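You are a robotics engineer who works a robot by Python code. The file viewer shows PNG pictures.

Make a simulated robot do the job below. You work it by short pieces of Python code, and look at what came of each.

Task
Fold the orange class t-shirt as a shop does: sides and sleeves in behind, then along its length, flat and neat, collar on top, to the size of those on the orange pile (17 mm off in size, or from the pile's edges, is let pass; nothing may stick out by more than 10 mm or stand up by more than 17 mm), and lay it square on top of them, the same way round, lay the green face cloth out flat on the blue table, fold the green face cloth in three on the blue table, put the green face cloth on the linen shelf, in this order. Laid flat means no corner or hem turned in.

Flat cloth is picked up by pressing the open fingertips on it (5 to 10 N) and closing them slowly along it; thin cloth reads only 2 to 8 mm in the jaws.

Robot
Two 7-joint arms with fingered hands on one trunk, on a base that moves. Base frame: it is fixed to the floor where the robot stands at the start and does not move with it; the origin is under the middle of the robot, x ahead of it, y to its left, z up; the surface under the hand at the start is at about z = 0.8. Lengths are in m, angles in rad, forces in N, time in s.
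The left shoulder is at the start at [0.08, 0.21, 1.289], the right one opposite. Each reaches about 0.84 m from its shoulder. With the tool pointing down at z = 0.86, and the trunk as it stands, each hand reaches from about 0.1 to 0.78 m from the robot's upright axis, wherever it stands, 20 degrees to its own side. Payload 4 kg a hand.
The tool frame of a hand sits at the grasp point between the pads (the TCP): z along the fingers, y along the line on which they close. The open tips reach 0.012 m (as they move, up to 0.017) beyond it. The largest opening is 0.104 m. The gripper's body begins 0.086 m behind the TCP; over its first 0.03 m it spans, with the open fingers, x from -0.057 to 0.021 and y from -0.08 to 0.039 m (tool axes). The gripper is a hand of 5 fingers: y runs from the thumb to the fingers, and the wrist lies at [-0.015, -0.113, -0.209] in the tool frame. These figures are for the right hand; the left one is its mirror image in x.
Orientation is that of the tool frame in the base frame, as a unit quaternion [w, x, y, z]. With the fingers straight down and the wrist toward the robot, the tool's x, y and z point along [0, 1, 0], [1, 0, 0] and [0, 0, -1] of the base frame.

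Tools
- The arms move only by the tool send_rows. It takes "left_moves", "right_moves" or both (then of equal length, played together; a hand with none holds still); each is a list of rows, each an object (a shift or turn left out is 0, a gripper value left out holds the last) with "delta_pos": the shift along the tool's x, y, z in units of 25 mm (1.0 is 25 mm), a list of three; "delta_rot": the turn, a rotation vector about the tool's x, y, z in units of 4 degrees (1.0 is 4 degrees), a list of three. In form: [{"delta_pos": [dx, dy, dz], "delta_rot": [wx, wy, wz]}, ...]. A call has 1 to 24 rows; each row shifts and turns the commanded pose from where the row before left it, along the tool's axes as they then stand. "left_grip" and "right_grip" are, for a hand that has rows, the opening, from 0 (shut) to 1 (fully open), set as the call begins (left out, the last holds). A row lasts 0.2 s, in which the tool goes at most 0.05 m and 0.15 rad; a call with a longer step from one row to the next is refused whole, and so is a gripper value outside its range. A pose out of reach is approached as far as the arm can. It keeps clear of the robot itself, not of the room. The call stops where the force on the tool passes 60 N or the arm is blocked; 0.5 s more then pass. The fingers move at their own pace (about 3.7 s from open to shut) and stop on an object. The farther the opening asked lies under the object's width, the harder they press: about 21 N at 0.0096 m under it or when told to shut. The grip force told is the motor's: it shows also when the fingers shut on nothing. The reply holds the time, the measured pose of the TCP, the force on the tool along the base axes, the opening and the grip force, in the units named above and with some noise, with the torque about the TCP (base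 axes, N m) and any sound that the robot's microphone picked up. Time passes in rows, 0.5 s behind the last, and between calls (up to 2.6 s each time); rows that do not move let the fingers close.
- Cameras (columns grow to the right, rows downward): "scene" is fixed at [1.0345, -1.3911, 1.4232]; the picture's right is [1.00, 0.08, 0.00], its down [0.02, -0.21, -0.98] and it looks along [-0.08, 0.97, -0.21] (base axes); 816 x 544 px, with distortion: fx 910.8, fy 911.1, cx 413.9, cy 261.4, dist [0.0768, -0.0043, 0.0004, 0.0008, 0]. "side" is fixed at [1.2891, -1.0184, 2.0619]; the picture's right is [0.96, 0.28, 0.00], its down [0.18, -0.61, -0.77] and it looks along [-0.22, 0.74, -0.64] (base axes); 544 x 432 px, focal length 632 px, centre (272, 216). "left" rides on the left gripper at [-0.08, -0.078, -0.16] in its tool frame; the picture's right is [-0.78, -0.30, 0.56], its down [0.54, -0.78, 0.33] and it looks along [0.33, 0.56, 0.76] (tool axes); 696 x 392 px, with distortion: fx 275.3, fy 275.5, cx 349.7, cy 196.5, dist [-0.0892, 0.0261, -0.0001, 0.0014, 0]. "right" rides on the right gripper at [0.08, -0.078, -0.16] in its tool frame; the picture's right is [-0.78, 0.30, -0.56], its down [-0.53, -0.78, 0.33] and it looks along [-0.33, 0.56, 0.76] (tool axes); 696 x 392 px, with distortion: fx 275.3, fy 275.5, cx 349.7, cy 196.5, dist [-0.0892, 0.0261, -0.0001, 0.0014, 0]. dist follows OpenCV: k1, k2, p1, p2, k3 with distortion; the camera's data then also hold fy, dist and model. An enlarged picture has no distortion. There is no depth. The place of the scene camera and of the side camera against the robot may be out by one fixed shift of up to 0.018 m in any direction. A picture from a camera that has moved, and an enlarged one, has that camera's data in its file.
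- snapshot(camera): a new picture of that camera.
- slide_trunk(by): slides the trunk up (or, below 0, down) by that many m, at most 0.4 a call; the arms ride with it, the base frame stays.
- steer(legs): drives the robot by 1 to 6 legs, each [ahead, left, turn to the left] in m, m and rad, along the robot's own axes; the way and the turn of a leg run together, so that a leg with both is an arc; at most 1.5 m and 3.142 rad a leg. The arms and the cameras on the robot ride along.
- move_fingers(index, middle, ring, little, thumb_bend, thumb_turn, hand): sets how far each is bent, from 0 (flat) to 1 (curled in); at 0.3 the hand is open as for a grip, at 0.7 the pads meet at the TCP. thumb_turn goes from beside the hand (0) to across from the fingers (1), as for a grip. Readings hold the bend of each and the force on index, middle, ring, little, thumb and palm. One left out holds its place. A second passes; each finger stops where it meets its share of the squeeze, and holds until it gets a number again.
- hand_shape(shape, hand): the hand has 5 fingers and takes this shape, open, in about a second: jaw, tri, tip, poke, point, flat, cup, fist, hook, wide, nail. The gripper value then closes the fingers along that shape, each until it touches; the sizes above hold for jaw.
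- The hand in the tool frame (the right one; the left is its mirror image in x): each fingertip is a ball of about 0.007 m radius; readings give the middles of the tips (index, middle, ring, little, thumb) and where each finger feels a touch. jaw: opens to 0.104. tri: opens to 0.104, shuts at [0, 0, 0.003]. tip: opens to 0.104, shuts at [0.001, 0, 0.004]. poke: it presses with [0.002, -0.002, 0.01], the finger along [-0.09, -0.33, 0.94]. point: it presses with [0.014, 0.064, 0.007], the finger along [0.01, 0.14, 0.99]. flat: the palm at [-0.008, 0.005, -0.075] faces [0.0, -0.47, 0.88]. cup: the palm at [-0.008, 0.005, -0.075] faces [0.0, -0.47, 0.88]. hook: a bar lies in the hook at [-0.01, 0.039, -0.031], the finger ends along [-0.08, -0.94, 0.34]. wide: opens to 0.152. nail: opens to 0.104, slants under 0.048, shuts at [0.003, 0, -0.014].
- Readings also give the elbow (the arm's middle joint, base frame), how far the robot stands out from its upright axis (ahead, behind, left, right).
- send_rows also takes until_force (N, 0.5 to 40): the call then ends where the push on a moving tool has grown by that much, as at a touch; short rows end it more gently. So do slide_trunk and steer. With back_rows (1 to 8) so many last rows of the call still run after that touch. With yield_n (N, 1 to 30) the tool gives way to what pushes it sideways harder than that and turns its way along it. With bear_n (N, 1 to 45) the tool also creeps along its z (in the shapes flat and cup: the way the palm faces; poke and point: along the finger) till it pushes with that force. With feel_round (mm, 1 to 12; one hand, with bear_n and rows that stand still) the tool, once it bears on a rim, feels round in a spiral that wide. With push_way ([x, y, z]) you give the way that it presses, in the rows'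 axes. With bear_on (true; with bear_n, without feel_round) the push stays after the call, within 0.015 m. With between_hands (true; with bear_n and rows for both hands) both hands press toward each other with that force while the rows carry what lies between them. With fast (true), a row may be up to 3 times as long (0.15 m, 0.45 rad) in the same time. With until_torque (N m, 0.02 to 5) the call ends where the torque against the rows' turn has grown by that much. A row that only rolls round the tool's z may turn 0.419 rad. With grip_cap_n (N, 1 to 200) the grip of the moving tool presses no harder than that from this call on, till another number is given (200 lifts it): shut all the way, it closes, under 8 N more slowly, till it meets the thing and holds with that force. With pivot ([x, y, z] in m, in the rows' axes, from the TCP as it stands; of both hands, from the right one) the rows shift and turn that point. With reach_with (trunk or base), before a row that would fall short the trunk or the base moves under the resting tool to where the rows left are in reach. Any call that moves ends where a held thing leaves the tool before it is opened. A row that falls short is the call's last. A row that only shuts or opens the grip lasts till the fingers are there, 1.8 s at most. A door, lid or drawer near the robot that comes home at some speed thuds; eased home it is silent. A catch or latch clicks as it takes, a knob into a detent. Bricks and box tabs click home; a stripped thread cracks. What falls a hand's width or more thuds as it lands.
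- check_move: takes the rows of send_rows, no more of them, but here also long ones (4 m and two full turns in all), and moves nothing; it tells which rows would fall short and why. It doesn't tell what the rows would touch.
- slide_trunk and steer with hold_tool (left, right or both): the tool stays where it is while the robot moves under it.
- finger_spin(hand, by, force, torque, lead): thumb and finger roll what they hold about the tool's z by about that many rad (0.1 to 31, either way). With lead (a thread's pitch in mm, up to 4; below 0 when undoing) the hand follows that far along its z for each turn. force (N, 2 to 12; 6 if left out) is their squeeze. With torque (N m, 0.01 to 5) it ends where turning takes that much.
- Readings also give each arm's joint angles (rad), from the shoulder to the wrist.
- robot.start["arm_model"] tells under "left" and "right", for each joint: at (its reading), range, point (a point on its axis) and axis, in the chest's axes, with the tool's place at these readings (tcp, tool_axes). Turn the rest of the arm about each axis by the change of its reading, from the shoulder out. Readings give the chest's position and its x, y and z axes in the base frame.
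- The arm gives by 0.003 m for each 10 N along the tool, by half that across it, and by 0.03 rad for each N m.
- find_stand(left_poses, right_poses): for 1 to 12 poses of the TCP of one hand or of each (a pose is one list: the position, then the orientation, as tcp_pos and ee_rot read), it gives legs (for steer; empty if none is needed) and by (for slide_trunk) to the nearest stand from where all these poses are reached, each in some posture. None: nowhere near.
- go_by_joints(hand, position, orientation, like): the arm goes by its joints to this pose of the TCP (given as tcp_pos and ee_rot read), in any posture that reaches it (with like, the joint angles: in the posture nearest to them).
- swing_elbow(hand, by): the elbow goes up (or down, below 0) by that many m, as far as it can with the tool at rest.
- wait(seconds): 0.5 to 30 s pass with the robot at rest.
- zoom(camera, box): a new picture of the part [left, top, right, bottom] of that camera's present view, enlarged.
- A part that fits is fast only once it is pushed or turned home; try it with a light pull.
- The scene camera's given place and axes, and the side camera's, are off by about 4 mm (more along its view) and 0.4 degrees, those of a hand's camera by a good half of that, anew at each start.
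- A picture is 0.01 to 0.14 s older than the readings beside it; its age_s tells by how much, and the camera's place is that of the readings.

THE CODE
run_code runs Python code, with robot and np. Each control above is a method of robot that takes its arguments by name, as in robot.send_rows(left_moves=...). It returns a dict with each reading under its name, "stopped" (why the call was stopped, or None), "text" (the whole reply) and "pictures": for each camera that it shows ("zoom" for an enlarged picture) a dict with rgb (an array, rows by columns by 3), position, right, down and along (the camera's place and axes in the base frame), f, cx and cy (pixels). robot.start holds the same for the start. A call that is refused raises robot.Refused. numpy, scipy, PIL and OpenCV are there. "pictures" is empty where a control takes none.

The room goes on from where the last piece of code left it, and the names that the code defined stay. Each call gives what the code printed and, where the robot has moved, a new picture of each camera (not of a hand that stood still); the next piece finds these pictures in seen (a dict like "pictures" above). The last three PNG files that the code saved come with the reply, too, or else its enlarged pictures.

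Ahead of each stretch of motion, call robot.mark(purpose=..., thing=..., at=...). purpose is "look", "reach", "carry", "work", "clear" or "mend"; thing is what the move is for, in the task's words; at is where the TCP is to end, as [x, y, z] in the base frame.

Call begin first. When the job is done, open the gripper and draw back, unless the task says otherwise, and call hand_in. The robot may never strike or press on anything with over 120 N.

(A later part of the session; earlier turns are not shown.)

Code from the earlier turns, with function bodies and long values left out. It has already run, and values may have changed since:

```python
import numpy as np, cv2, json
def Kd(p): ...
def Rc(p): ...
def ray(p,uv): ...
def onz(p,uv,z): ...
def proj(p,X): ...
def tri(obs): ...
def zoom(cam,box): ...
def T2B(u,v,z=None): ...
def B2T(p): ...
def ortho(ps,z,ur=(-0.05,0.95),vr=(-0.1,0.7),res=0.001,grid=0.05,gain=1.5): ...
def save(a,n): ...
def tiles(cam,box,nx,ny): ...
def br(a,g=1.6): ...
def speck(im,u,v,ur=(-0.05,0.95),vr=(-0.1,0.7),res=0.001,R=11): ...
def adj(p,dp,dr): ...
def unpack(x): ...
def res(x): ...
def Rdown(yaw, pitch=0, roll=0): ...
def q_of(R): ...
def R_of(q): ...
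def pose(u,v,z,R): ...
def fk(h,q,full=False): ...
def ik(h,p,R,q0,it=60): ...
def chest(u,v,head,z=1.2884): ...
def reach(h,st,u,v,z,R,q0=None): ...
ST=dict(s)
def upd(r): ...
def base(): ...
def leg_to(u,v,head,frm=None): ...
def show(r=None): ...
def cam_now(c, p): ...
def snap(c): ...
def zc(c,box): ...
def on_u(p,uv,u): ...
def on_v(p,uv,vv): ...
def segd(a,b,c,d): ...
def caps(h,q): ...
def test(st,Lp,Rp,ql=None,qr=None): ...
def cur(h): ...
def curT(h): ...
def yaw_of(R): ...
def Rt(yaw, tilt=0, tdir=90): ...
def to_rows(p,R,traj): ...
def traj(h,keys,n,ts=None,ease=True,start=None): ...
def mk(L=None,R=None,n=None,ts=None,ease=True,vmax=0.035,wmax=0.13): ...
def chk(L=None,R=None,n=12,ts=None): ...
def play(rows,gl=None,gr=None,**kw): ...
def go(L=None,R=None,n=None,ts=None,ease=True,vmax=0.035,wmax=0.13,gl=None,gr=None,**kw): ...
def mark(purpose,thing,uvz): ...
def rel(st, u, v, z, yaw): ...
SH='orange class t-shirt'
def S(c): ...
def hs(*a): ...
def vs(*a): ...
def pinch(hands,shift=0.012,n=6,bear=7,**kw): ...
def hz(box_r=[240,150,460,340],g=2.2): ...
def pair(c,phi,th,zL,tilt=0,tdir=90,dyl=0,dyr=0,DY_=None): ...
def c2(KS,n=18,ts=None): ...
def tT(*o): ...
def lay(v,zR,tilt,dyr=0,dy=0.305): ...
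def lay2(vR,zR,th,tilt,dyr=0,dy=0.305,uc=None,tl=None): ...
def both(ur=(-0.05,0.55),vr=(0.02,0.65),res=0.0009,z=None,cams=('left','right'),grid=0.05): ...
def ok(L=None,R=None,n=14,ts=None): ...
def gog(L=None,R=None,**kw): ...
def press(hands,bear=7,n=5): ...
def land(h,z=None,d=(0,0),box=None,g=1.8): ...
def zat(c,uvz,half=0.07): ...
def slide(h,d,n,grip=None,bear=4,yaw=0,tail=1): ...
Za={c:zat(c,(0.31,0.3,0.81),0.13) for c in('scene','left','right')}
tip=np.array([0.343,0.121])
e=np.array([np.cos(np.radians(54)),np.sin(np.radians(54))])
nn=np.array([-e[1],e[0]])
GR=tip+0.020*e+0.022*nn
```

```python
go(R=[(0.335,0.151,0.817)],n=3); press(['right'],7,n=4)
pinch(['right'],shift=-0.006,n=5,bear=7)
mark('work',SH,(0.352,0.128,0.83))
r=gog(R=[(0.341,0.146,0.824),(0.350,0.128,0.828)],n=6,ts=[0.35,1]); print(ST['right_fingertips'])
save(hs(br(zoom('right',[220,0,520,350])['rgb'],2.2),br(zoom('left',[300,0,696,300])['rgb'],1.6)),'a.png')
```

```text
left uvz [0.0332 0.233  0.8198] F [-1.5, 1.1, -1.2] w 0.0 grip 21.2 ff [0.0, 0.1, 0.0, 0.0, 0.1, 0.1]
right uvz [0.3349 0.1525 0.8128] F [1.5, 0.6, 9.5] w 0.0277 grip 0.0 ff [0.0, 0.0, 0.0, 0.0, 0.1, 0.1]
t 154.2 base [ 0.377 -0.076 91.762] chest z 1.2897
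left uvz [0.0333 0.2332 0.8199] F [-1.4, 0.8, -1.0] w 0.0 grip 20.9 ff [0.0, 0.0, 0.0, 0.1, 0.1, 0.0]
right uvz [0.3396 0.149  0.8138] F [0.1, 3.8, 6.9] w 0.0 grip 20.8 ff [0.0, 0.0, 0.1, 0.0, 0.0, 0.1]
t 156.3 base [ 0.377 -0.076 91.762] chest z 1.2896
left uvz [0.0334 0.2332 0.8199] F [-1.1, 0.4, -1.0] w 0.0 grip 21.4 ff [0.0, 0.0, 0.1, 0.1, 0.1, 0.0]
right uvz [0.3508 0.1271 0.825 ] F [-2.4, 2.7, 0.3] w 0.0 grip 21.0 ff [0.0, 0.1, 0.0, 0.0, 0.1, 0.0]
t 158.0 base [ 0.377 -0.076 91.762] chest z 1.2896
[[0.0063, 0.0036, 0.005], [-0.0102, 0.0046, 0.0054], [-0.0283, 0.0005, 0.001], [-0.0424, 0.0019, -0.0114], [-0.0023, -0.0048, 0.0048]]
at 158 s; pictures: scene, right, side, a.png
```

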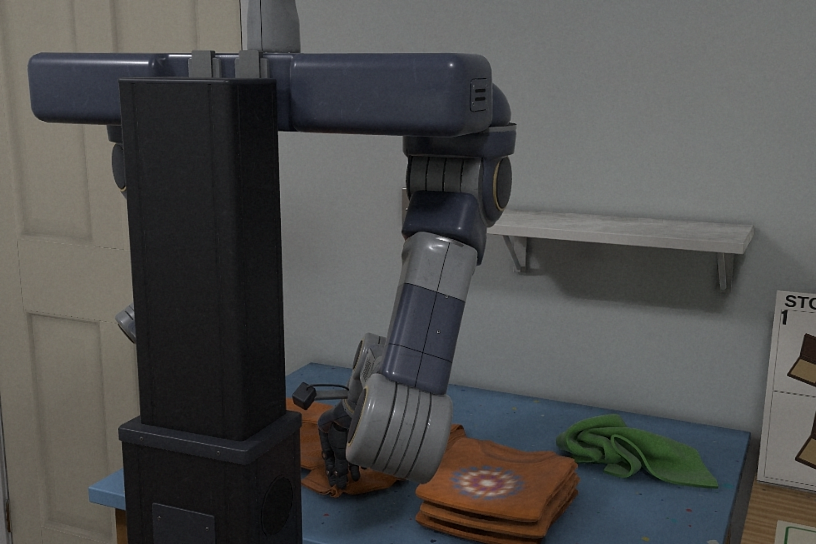

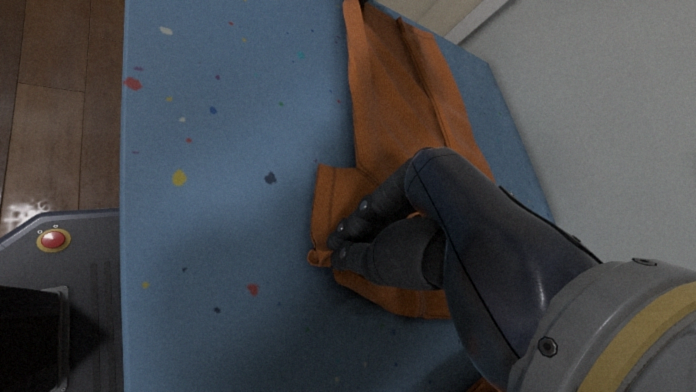

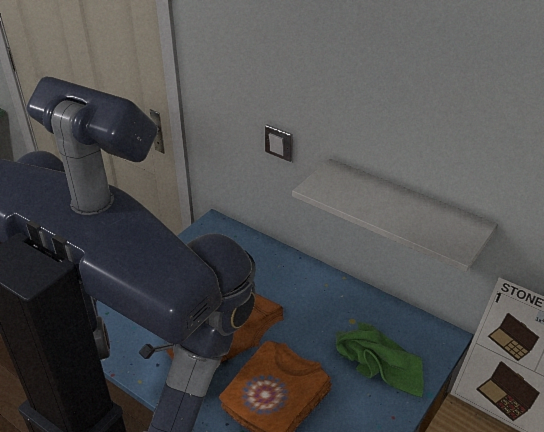

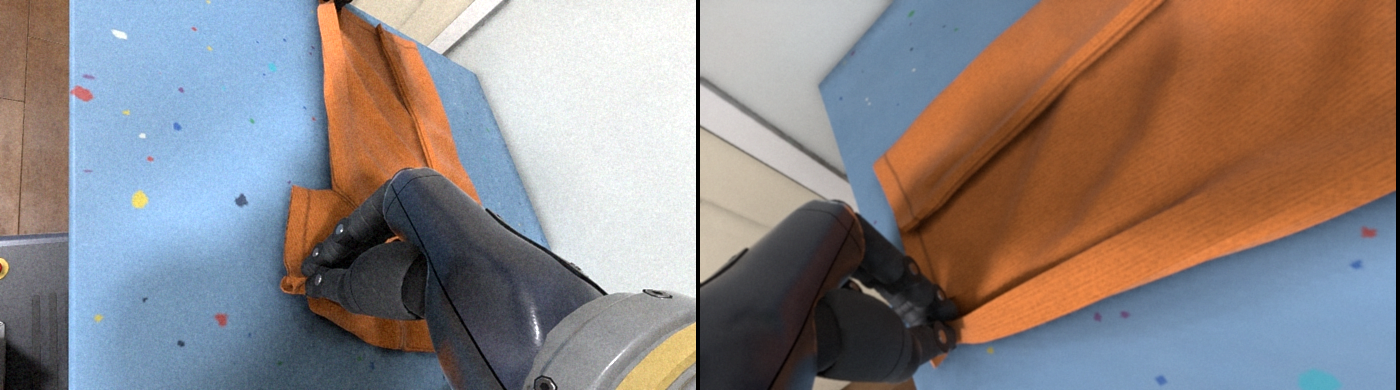

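```python
save(vs(both(ur=(-0.02,0.5),vr=(0.08,0.5),res=0.00075,z=0.808),both(ur=(-0.02,0.5),vr=(0.08,0.5),res=0.00075,z=0.808,cams=('side','scene'))),'a.png')
```

```text
at 158 s; pictures: a.png
```

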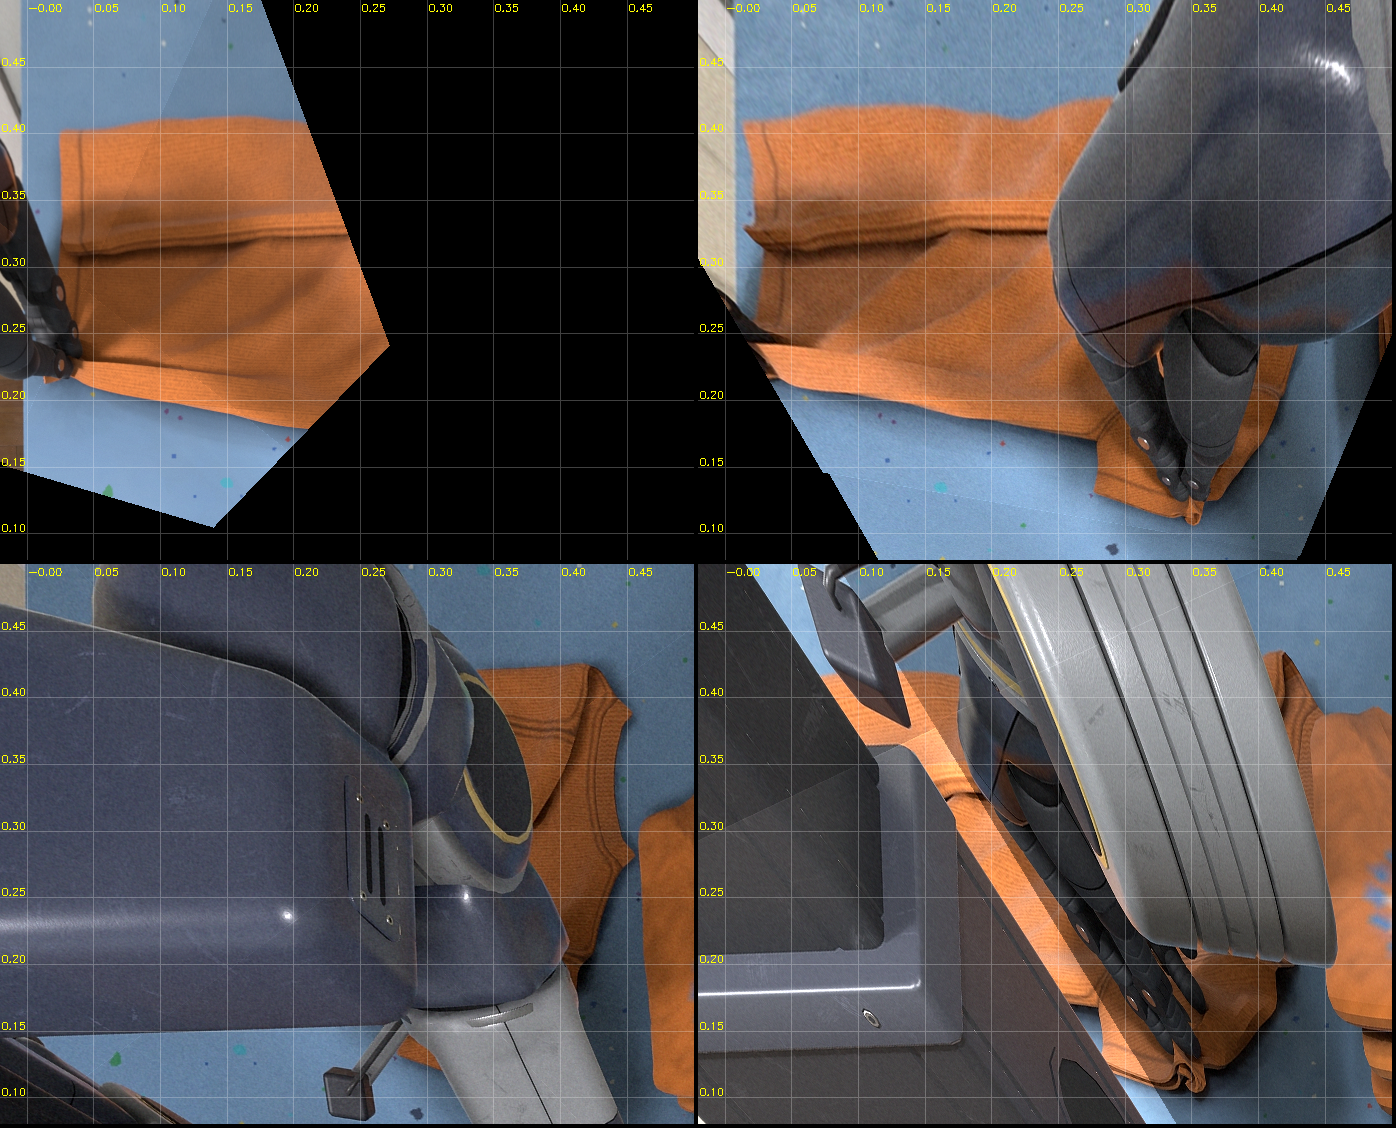

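```python
KL=[(0.034,0.238,0.834,Rt(87,-4)),(0.034,0.252,0.843,Rt(88,-10)),(0.033,0.27,0.842,Rt(90,-16)),(0.032,0.284,0.832,Rt(92,-20))]
KR=[(0.349,0.163,0.882,Rt(125,0)),(0.346,0.24,0.912,Rt(95,-4)),(0.343,0.312,0.89,Rt(66,-8,66)),(0.341,0.346,0.848,Rt(50,-12,50))]
mark('work',SH,KR[-1][:3])
r=gog(KL,KR,n=22)
save(vs(both(ur=(-0.02,0.5),vr=(0.14,0.48),res=0.00075,z=0.808),both(ur=(-0.02,0.5),vr=(0.14,0.48),res=0.00075,z=0.808,cams=('side','scene'))),'a.png')
save(br(zoom('scene',[290,370,490,500])['rgb']),'b.png')
```

```text
left uvz [0.0315 0.2842 0.8313] F [-2.8, -0.2, -0.3] w 0.0 grip 21.5 ff [0.0, 0.0, 0.0, 0.1, 0.0, 0.0]
right uvz [0.3405 0.3469 0.8479] F [-2.2, 1.1, 0.5] w 0.0 grip 20.6 ff [0.0, 0.0, 0.1, 0.0, 0.0, 0.0]
t 165.0 base [ 0.377 -0.076 91.762] chest z 1.2896
at 165 s; pictures: scene, right, left, side, a.png, b.png
```

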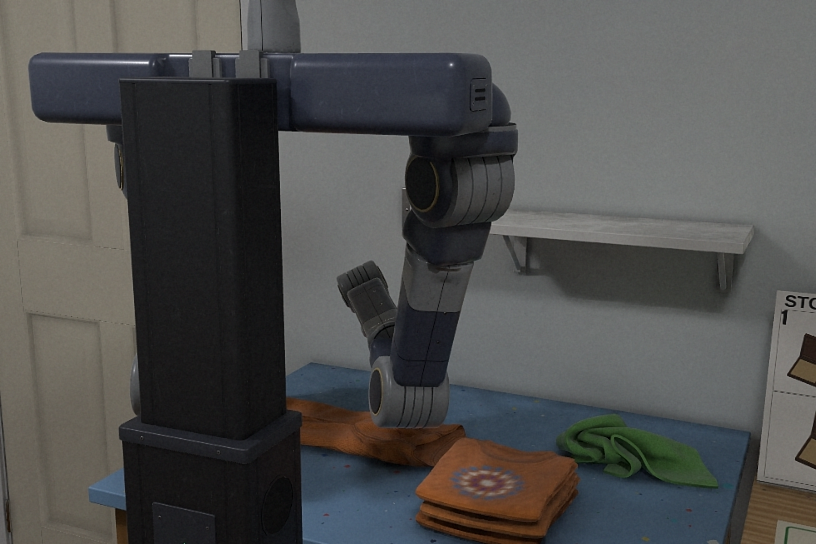

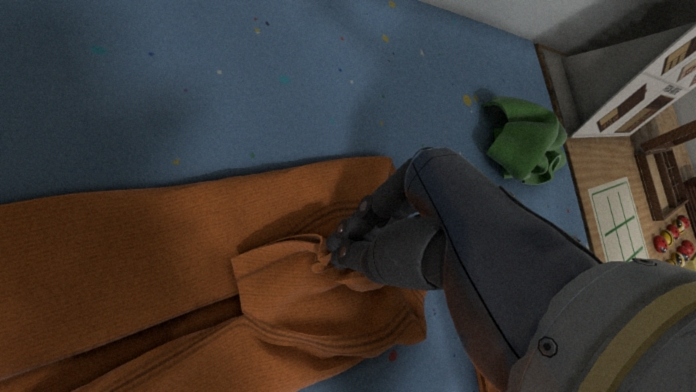

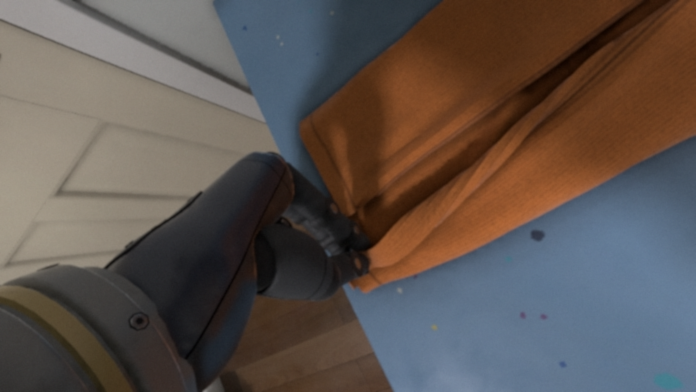

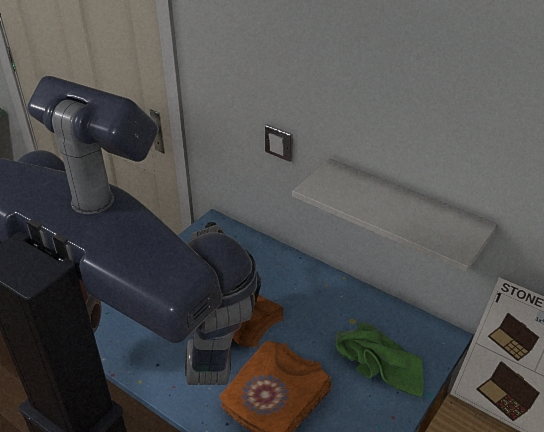

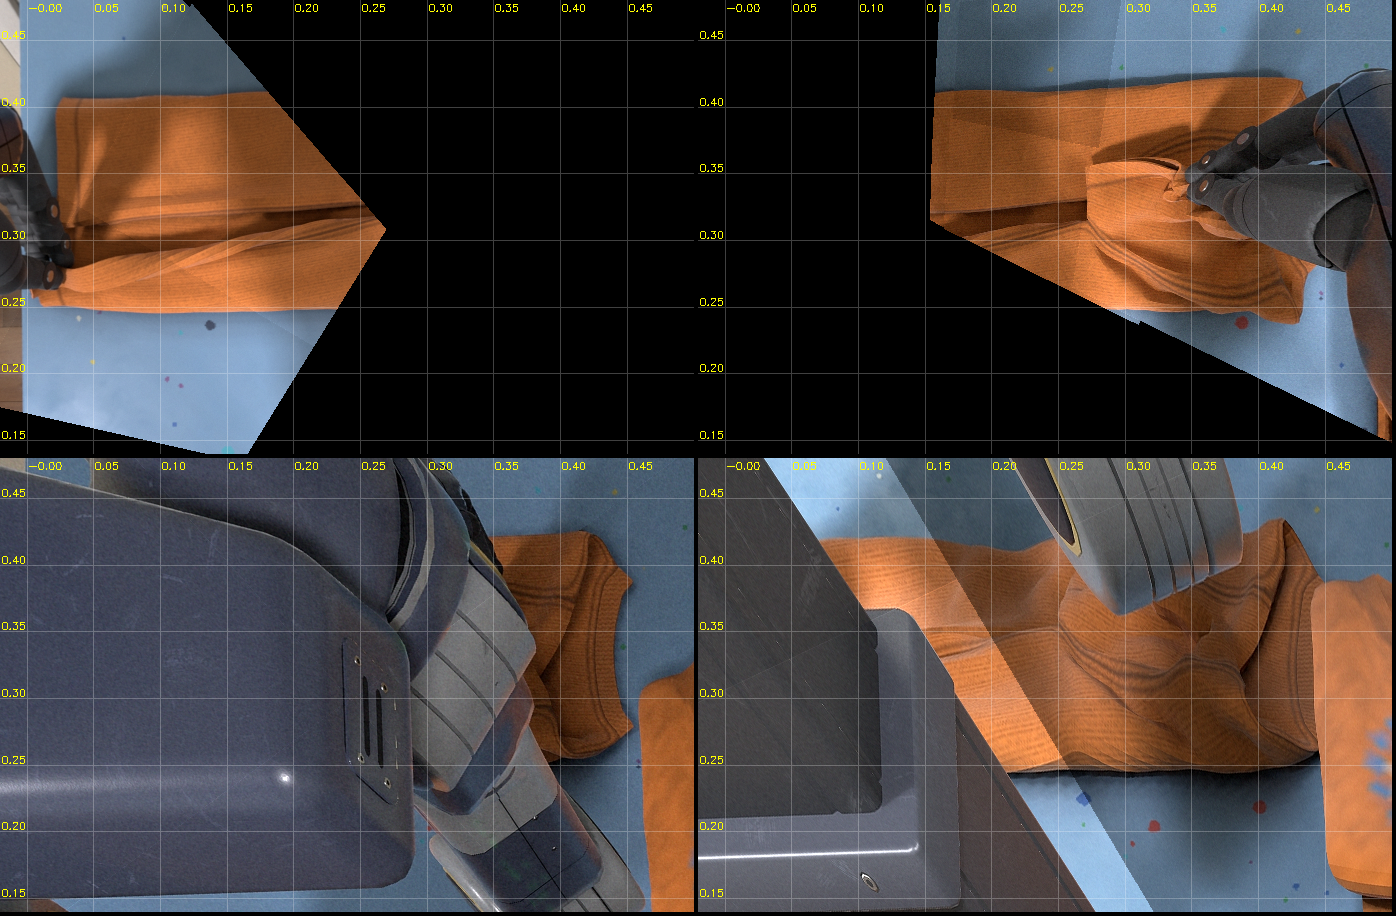

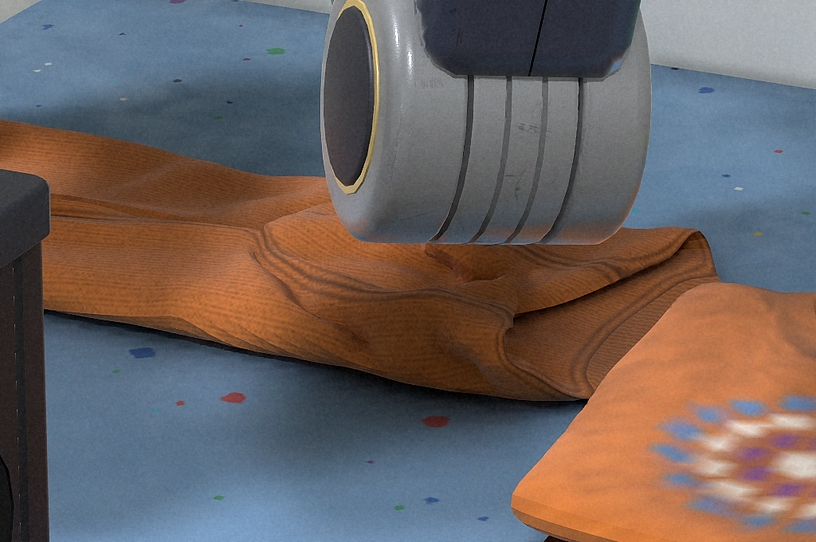

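```python
save(vs(br(zoom('left',[320,170,500,310])['rgb'],1.8),br(zoom('left',[380,30,660,260])['rgb'],1.8),br(zoom('right',[200,190,440,392])['rgb'],2.3)),'a.png')
```

```text
at 165 s; pictures: a.png
```

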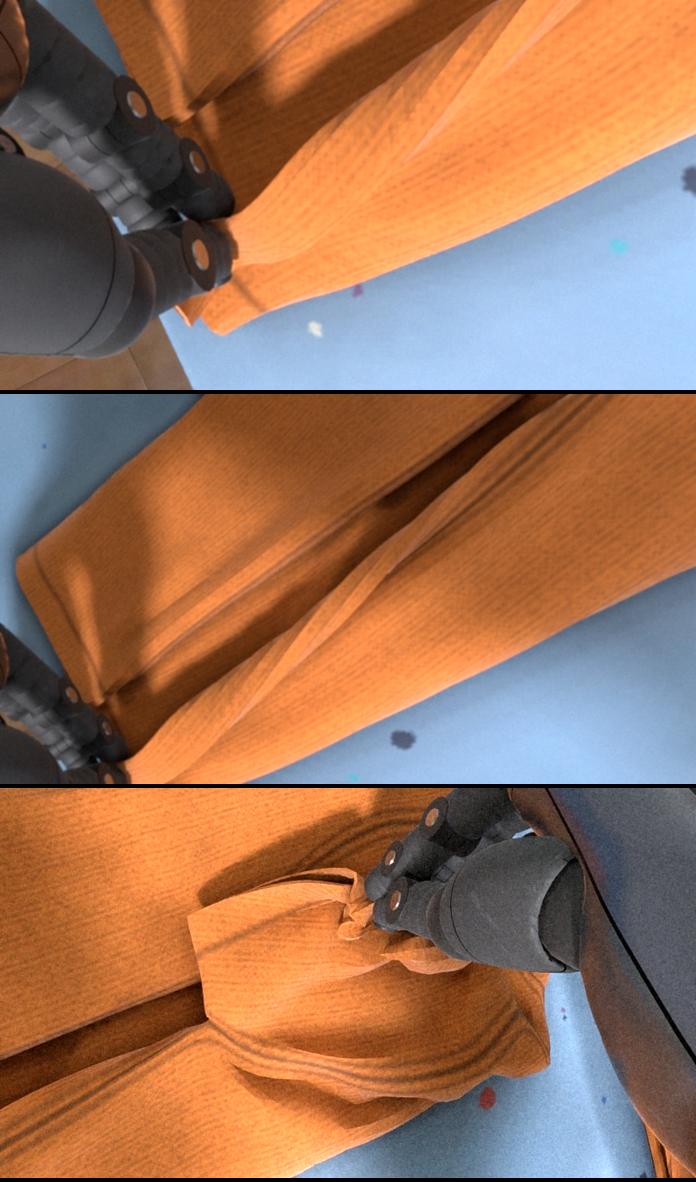

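```python
mark('work',SH,(0.338,0.345,0.826))
r=gog([(0.031,0.272,0.822,Rt(92,-15))],[(0.338,0.343,0.827,Rt(48,-8,48))],n=5)
go([(0.031,0.275,0.822,Rt(92,-8))],[(0.341,0.347,0.827,Rt(48,-2,48))],n=4,gl=0.15,gr=0.17,ease=False)
r=gog([(0.032,0.305,0.822,Rt(92,3))],[(0.352,0.385,0.826,Rt(52,5,52))],n=8)
mark('clear',SH,(0.37,0.3,0.97))
r=gog([(0.032,0.31,0.86,Rt(88,2)),(0.03,0.24,0.96,Rdown(62))],[(0.354,0.388,0.865),(0.41,0.25,0.97,Rdown(105))],ts=[0.3,1])
save(both(ur=(-0.02,0.5),vr=(0.14,0.48),res=0.00075,z=0.81),'a.png')
save(vs(hs(br(zat('left',(0.1,0.3,0.81),0.1)['rgb'],1.7),br(zat('right',(0.34,0.32,0.81),0.12)['rgb'],2.2)),br(zoom('scene',[290,370,490,500])['rgb'])),'b.png')
```

```text
left uvz [0.0312 0.2721 0.8224] F [-1.3, 1.6, 1.9] w 0.0 grip 21.5 ff [0.0, 0.0, 0.0, 0.0, 0.0, 0.0]
right uvz [0.3384 0.3425 0.8276] F [-0.5, 1.6, 1.1] w 0.0 grip 21.4 ff [0.1, 0.0, 0.0, 0.0, 0.1, 0.0]
t 166.6 base [ 0.377 -0.076 91.762] chest z 1.2896
left uvz [0.0324 0.3059 0.8217] F [-0.9, 0.7, 0.3] w 0.0154 grip 0.1 ff [0.1, 0.0, 0.0, 0.0, 0.0, 0.1]
right uvz [0.3519 0.3852 0.8255] F [-0.5, 2.5, 0.4] w 0.0174 grip 0.1 ff [0.0, 0.1, 0.0, 0.1, 0.0, 0.1]
t 170.1 base [ 0.377 -0.076 91.762] chest z 1.2896
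left uvz [0.0302 0.2391 0.9604] F [-0.4, 0.4, -1.4] w 0.0154 grip 0.1 ff [0.0, 0.0, 0.0, 0.0, 0.0, 0.1]
right uvz [0.4108 0.2495 0.9699] F [0.4, 4.2, -0.5] w 0.0174 grip 0.1 ff [0.1, 0.1, 0.0, 0.1, 0.0, 0.0]
t 173.6 base [ 0.377 -0.076 91.762] chest z 1.2896
at 174 s; pictures: scene, right, left, side, a.png, b.png
```

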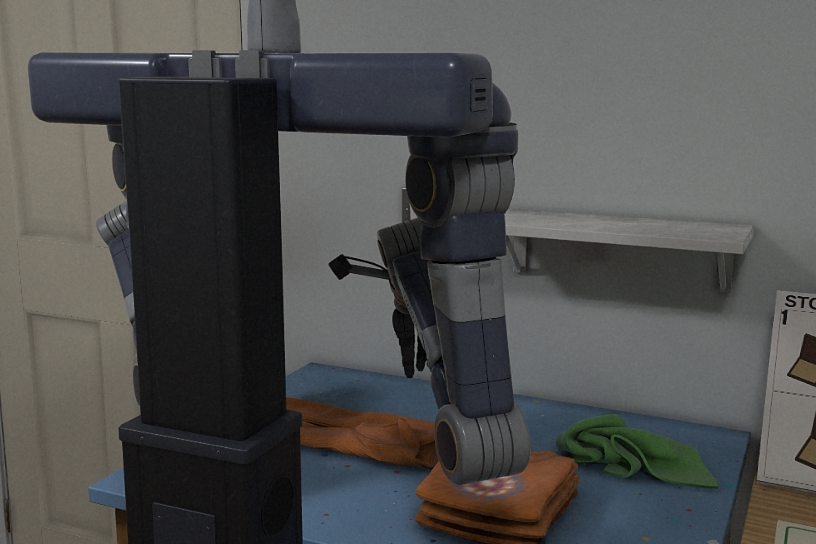

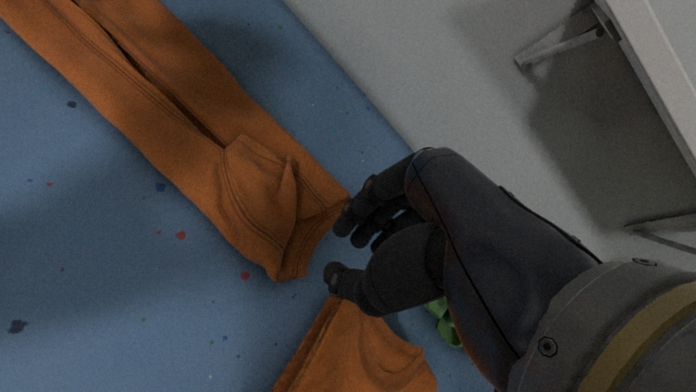

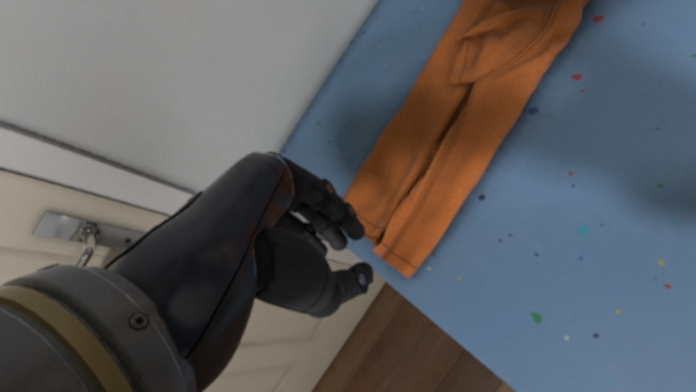

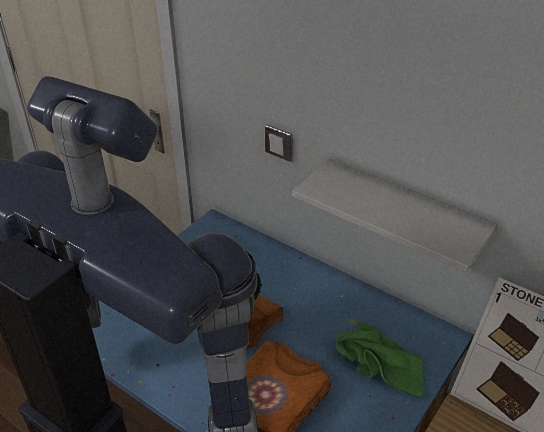

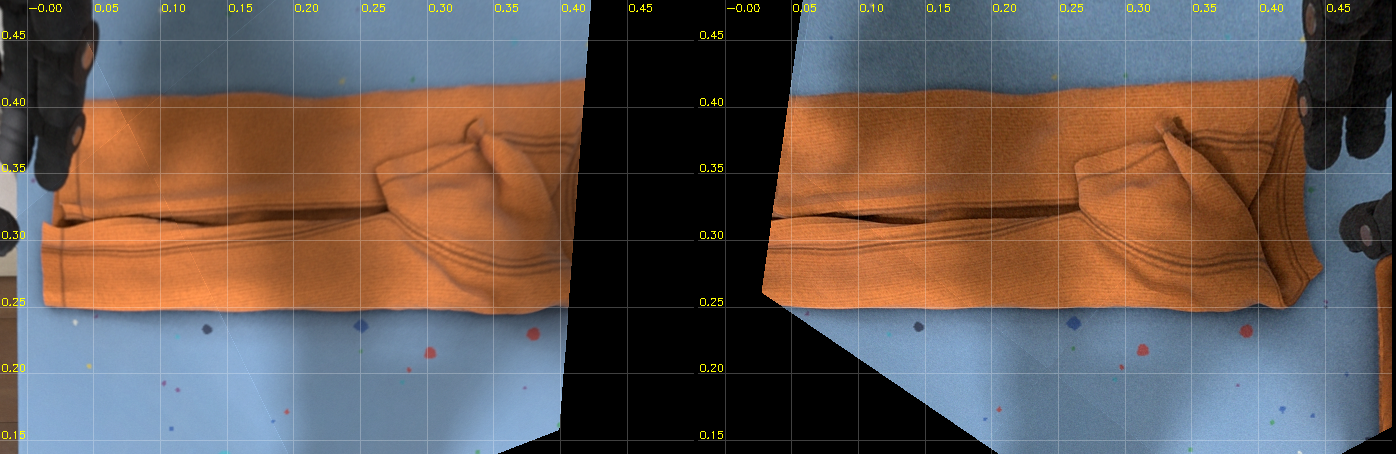

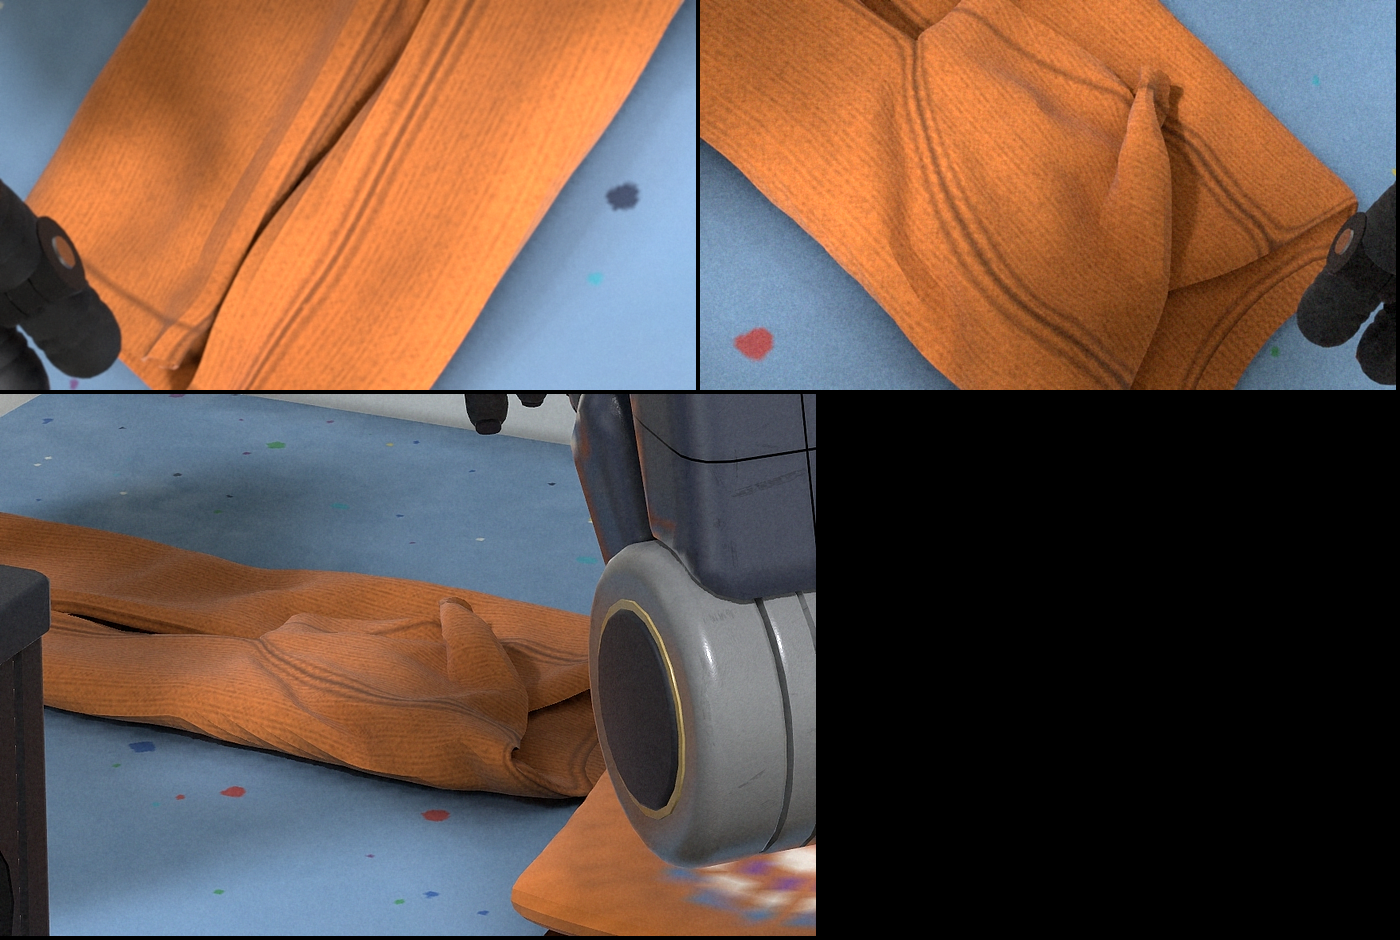

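```python
mark('work',SH,(0.36,0.33,0.86))
upd(robot.hand_shape(shape='flat',hand='right')); r=upd(robot.hand_shape(shape='flat',hand='left'))
print(ST['left_fingertips'],ST['right_fingertips'],ST['right_bend'])
n=np.array([0,-0.47,0.88]); n/=np.linalg.norm(n)
for h in('left','right'): print(h,np.array(ST[h+'_fingertips'])@n, np.array([-0.008,0.005,-0.075])@n)
```

```text
[[-0.012, 0.0944, -0.0224], [0.0101, 0.1007, -0.0141], [0.0325, 0.09, -0.0166], [0.0555, 0.068, -0.0288], [-0.045, 0.0532, -0.0458]] [[0.0113, 0.0967, -0.0245], [-0.0103, 0.1062, -0.0203], [-0.0312, 0.0966, -0.0242], [-0.056, 0.0763, -0.035], [0.0406, 0.0571, -0.0466]] [0.0, 0.0, 0.01, 0.0, 0.32, 0.0]
left [-0.0642 -0.0599 -0.057  -0.0574 -0.0655] -0.06851119092106549
right [-0.0672 -0.0679 -0.0669 -0.0668 -0.068 ] -0.06851119092106549
at 175 s; pictures: scene, right, left, side
```

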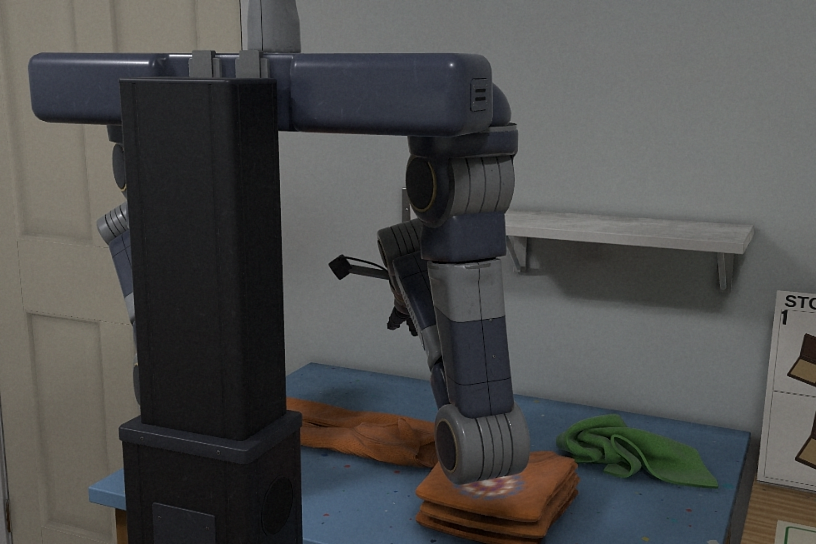

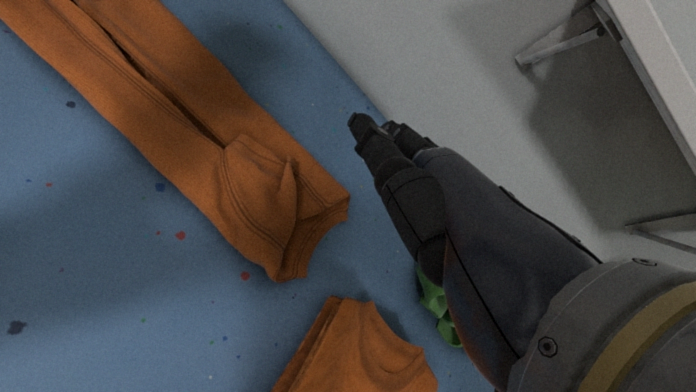

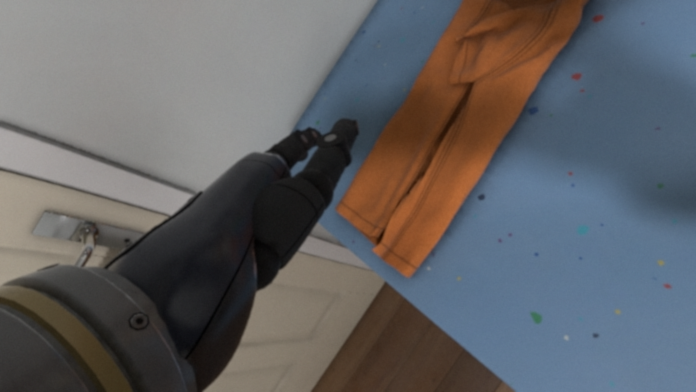

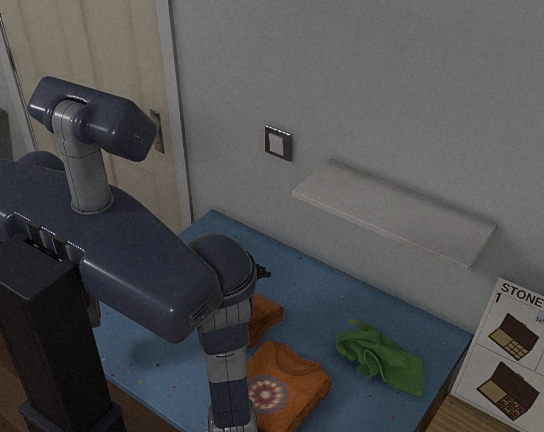

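```python
def palm(h,u,v,z,yaw,tilt=29.5):
    R=Rt(yaw,tilt,yaw); p=T2B(u,v,z)-R@np.array([-0.008 if h=='right' else 0.008,0.005,-0.075]); return (*B2T(p),R)
KL=[palm('left',0.10,0.28,0.90,82),palm('left',0.105,0.29,0.85,84)]
KR=[palm('right',0.355,0.285,0.90,96),palm('right',0.35,0.29,0.85,94)]
print(ok(KL+[palm('left',0.105,0.29,0.808,84)],KR+[palm('right',0.35,0.29,0.808,94)]))
mark('work',SH,KR[-1][:3])
r=gog(KL,KR,ts=[0.75,1])
print(B2T(np.array(ST['right_elbow'])),B2T(np.array(ST['left_elbow'])))
save(br(zoom('scene',[260,340,520,520])['rgb']),'a.png')
```

```text
True
left uvz [0.1159 0.3225 0.7822] F [-1.9, 0.0, 0.1] w 0.0 grip 0.1 ff [0.0, 0.1, 0.0, 0.0, 0.2, 0.0]
right uvz [0.3388 0.3207 0.7824] F [2.1, 2.0, 0.5] w 0.0 grip 0.1 ff [0.1, 0.1, 0.0, 0.0, 0.0, 0.0]
t 177.7 base [ 0.377 -0.076 91.762] chest z 1.2897
[ 0.6292 -0.0072  0.994 ] [ 0.2842 -0.0659  1.023 ]
at 178 s; pictures: scene, right, left, side, a.png
```

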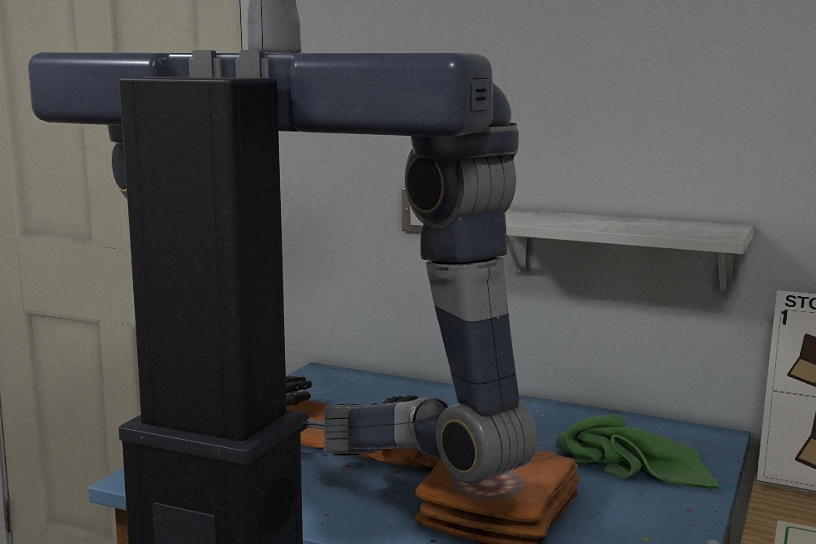

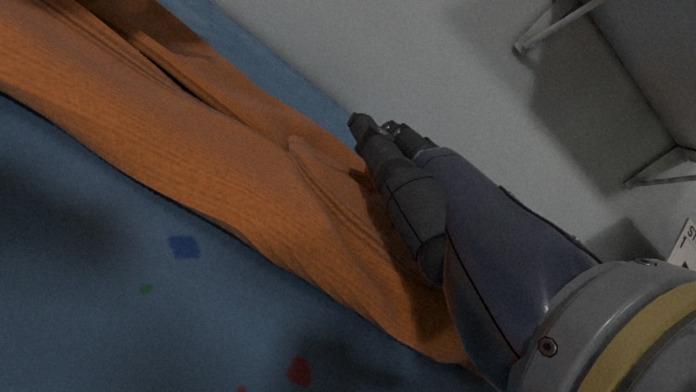

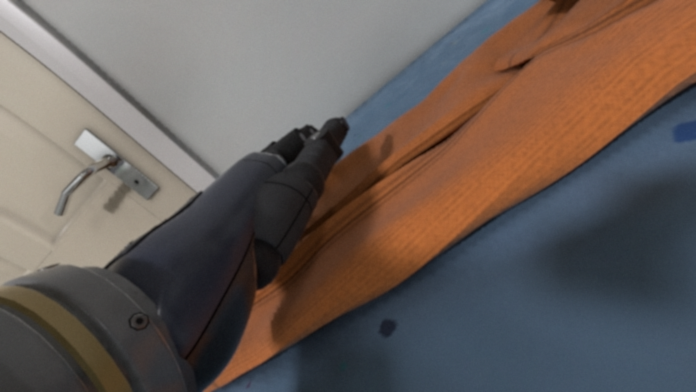

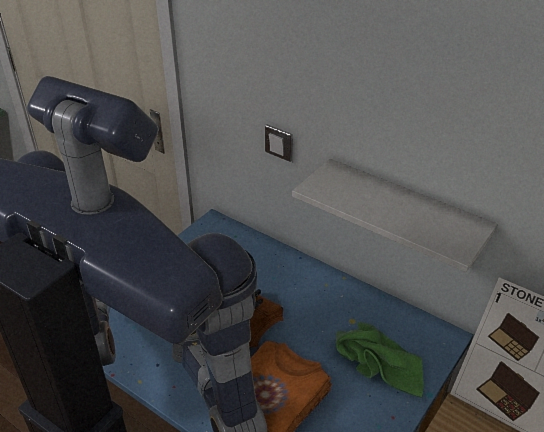

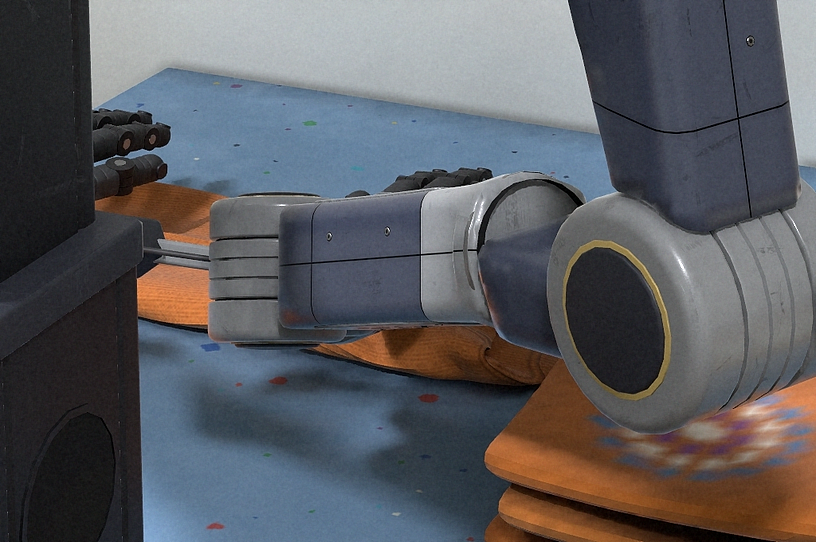

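```python
go([palm('left',0.105,0.29,0.822,84)],[palm('right',0.35,0.29,0.826,94)],n=4)
r=press(['left','right'],10,n=9)
def palmz(h):
    p,R=cur(h); return B2T(p+R@np.array([-0.008 if h=='right' else 0.008,0.005,-0.075]))
print(palmz('left'),palmz('right'))
```

```text
left uvz [0.1159 0.3218 0.7452] F [-1.2, 3.7, 10.2] w 0.0 grip 0.0 ff [0.1, 0.0, 0.0, 0.0, 0.0, 0.0]
right uvz [0.3387 0.3223 0.7461] F [-0.5, 2.5, 11.1] w 0.0 grip 0.0 ff [0.0, 0.0, 0.0, 0.2, 0.0, 0.1]
t 181.4 base [ 0.377 -0.076 91.762] chest z 1.2894
[0.1044 0.2905 0.8131] [0.3503 0.2908 0.8138]
at 181 s; pictures: scene, right, left, side
```

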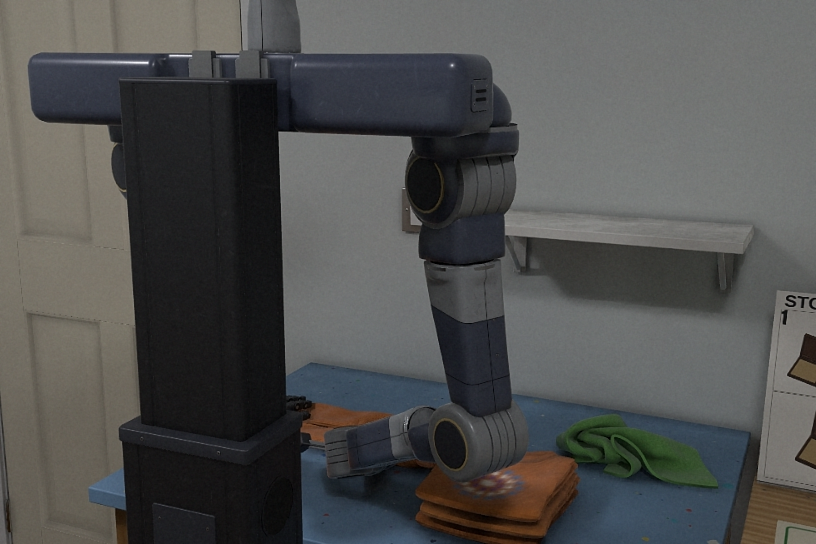

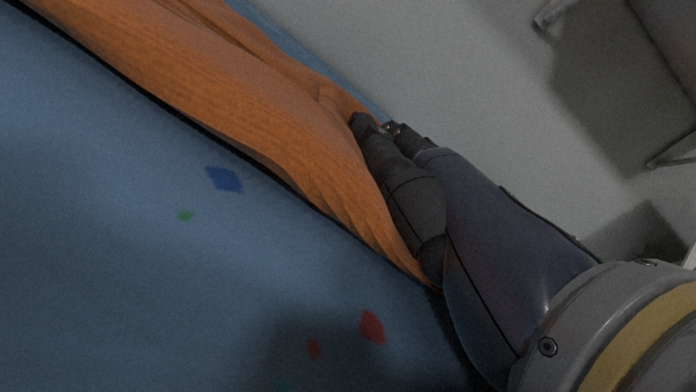

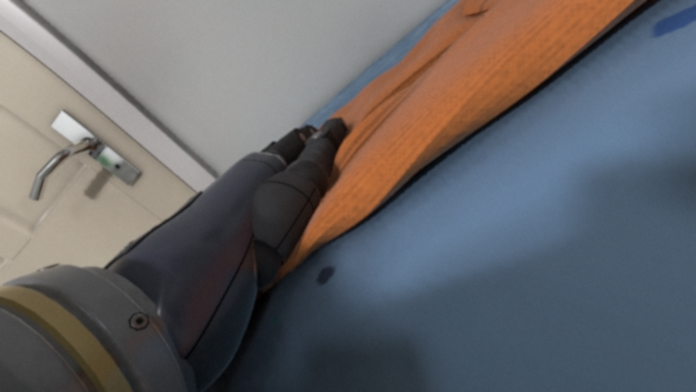

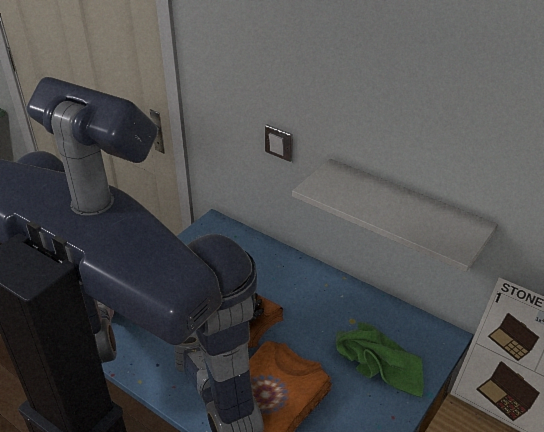

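```python
r=gog([palm('left',0.105,0.29,0.85,84)],[palm('right',0.35,0.29,0.85,94)],n=4)
save(vs(hs(br(snap('left')['rgb'],1.5),br(snap('right')['rgb'],2.2)),br(zoom('scene',[330,410,490,500])['rgb'])),'a.png')
```

```text
left uvz [0.1178 0.3211 0.7781] F [-1.3, 0.8, -0.9] w 0.0 grip 0.0 ff [0.0, 0.0, 0.0, 0.0, 0.0, 0.0]
right uvz [0.3403 0.3217 0.7775] F [0.7, 5.1, -0.3] w 0.0 grip 0.0 ff [0.1, 0.0, 0.0, 0.0, 0.0, 0.0]
t 183.4 base [ 0.377 -0.076 91.762] chest z 1.2893
at 183 s; pictures: scene, right, left, side, a.png
```

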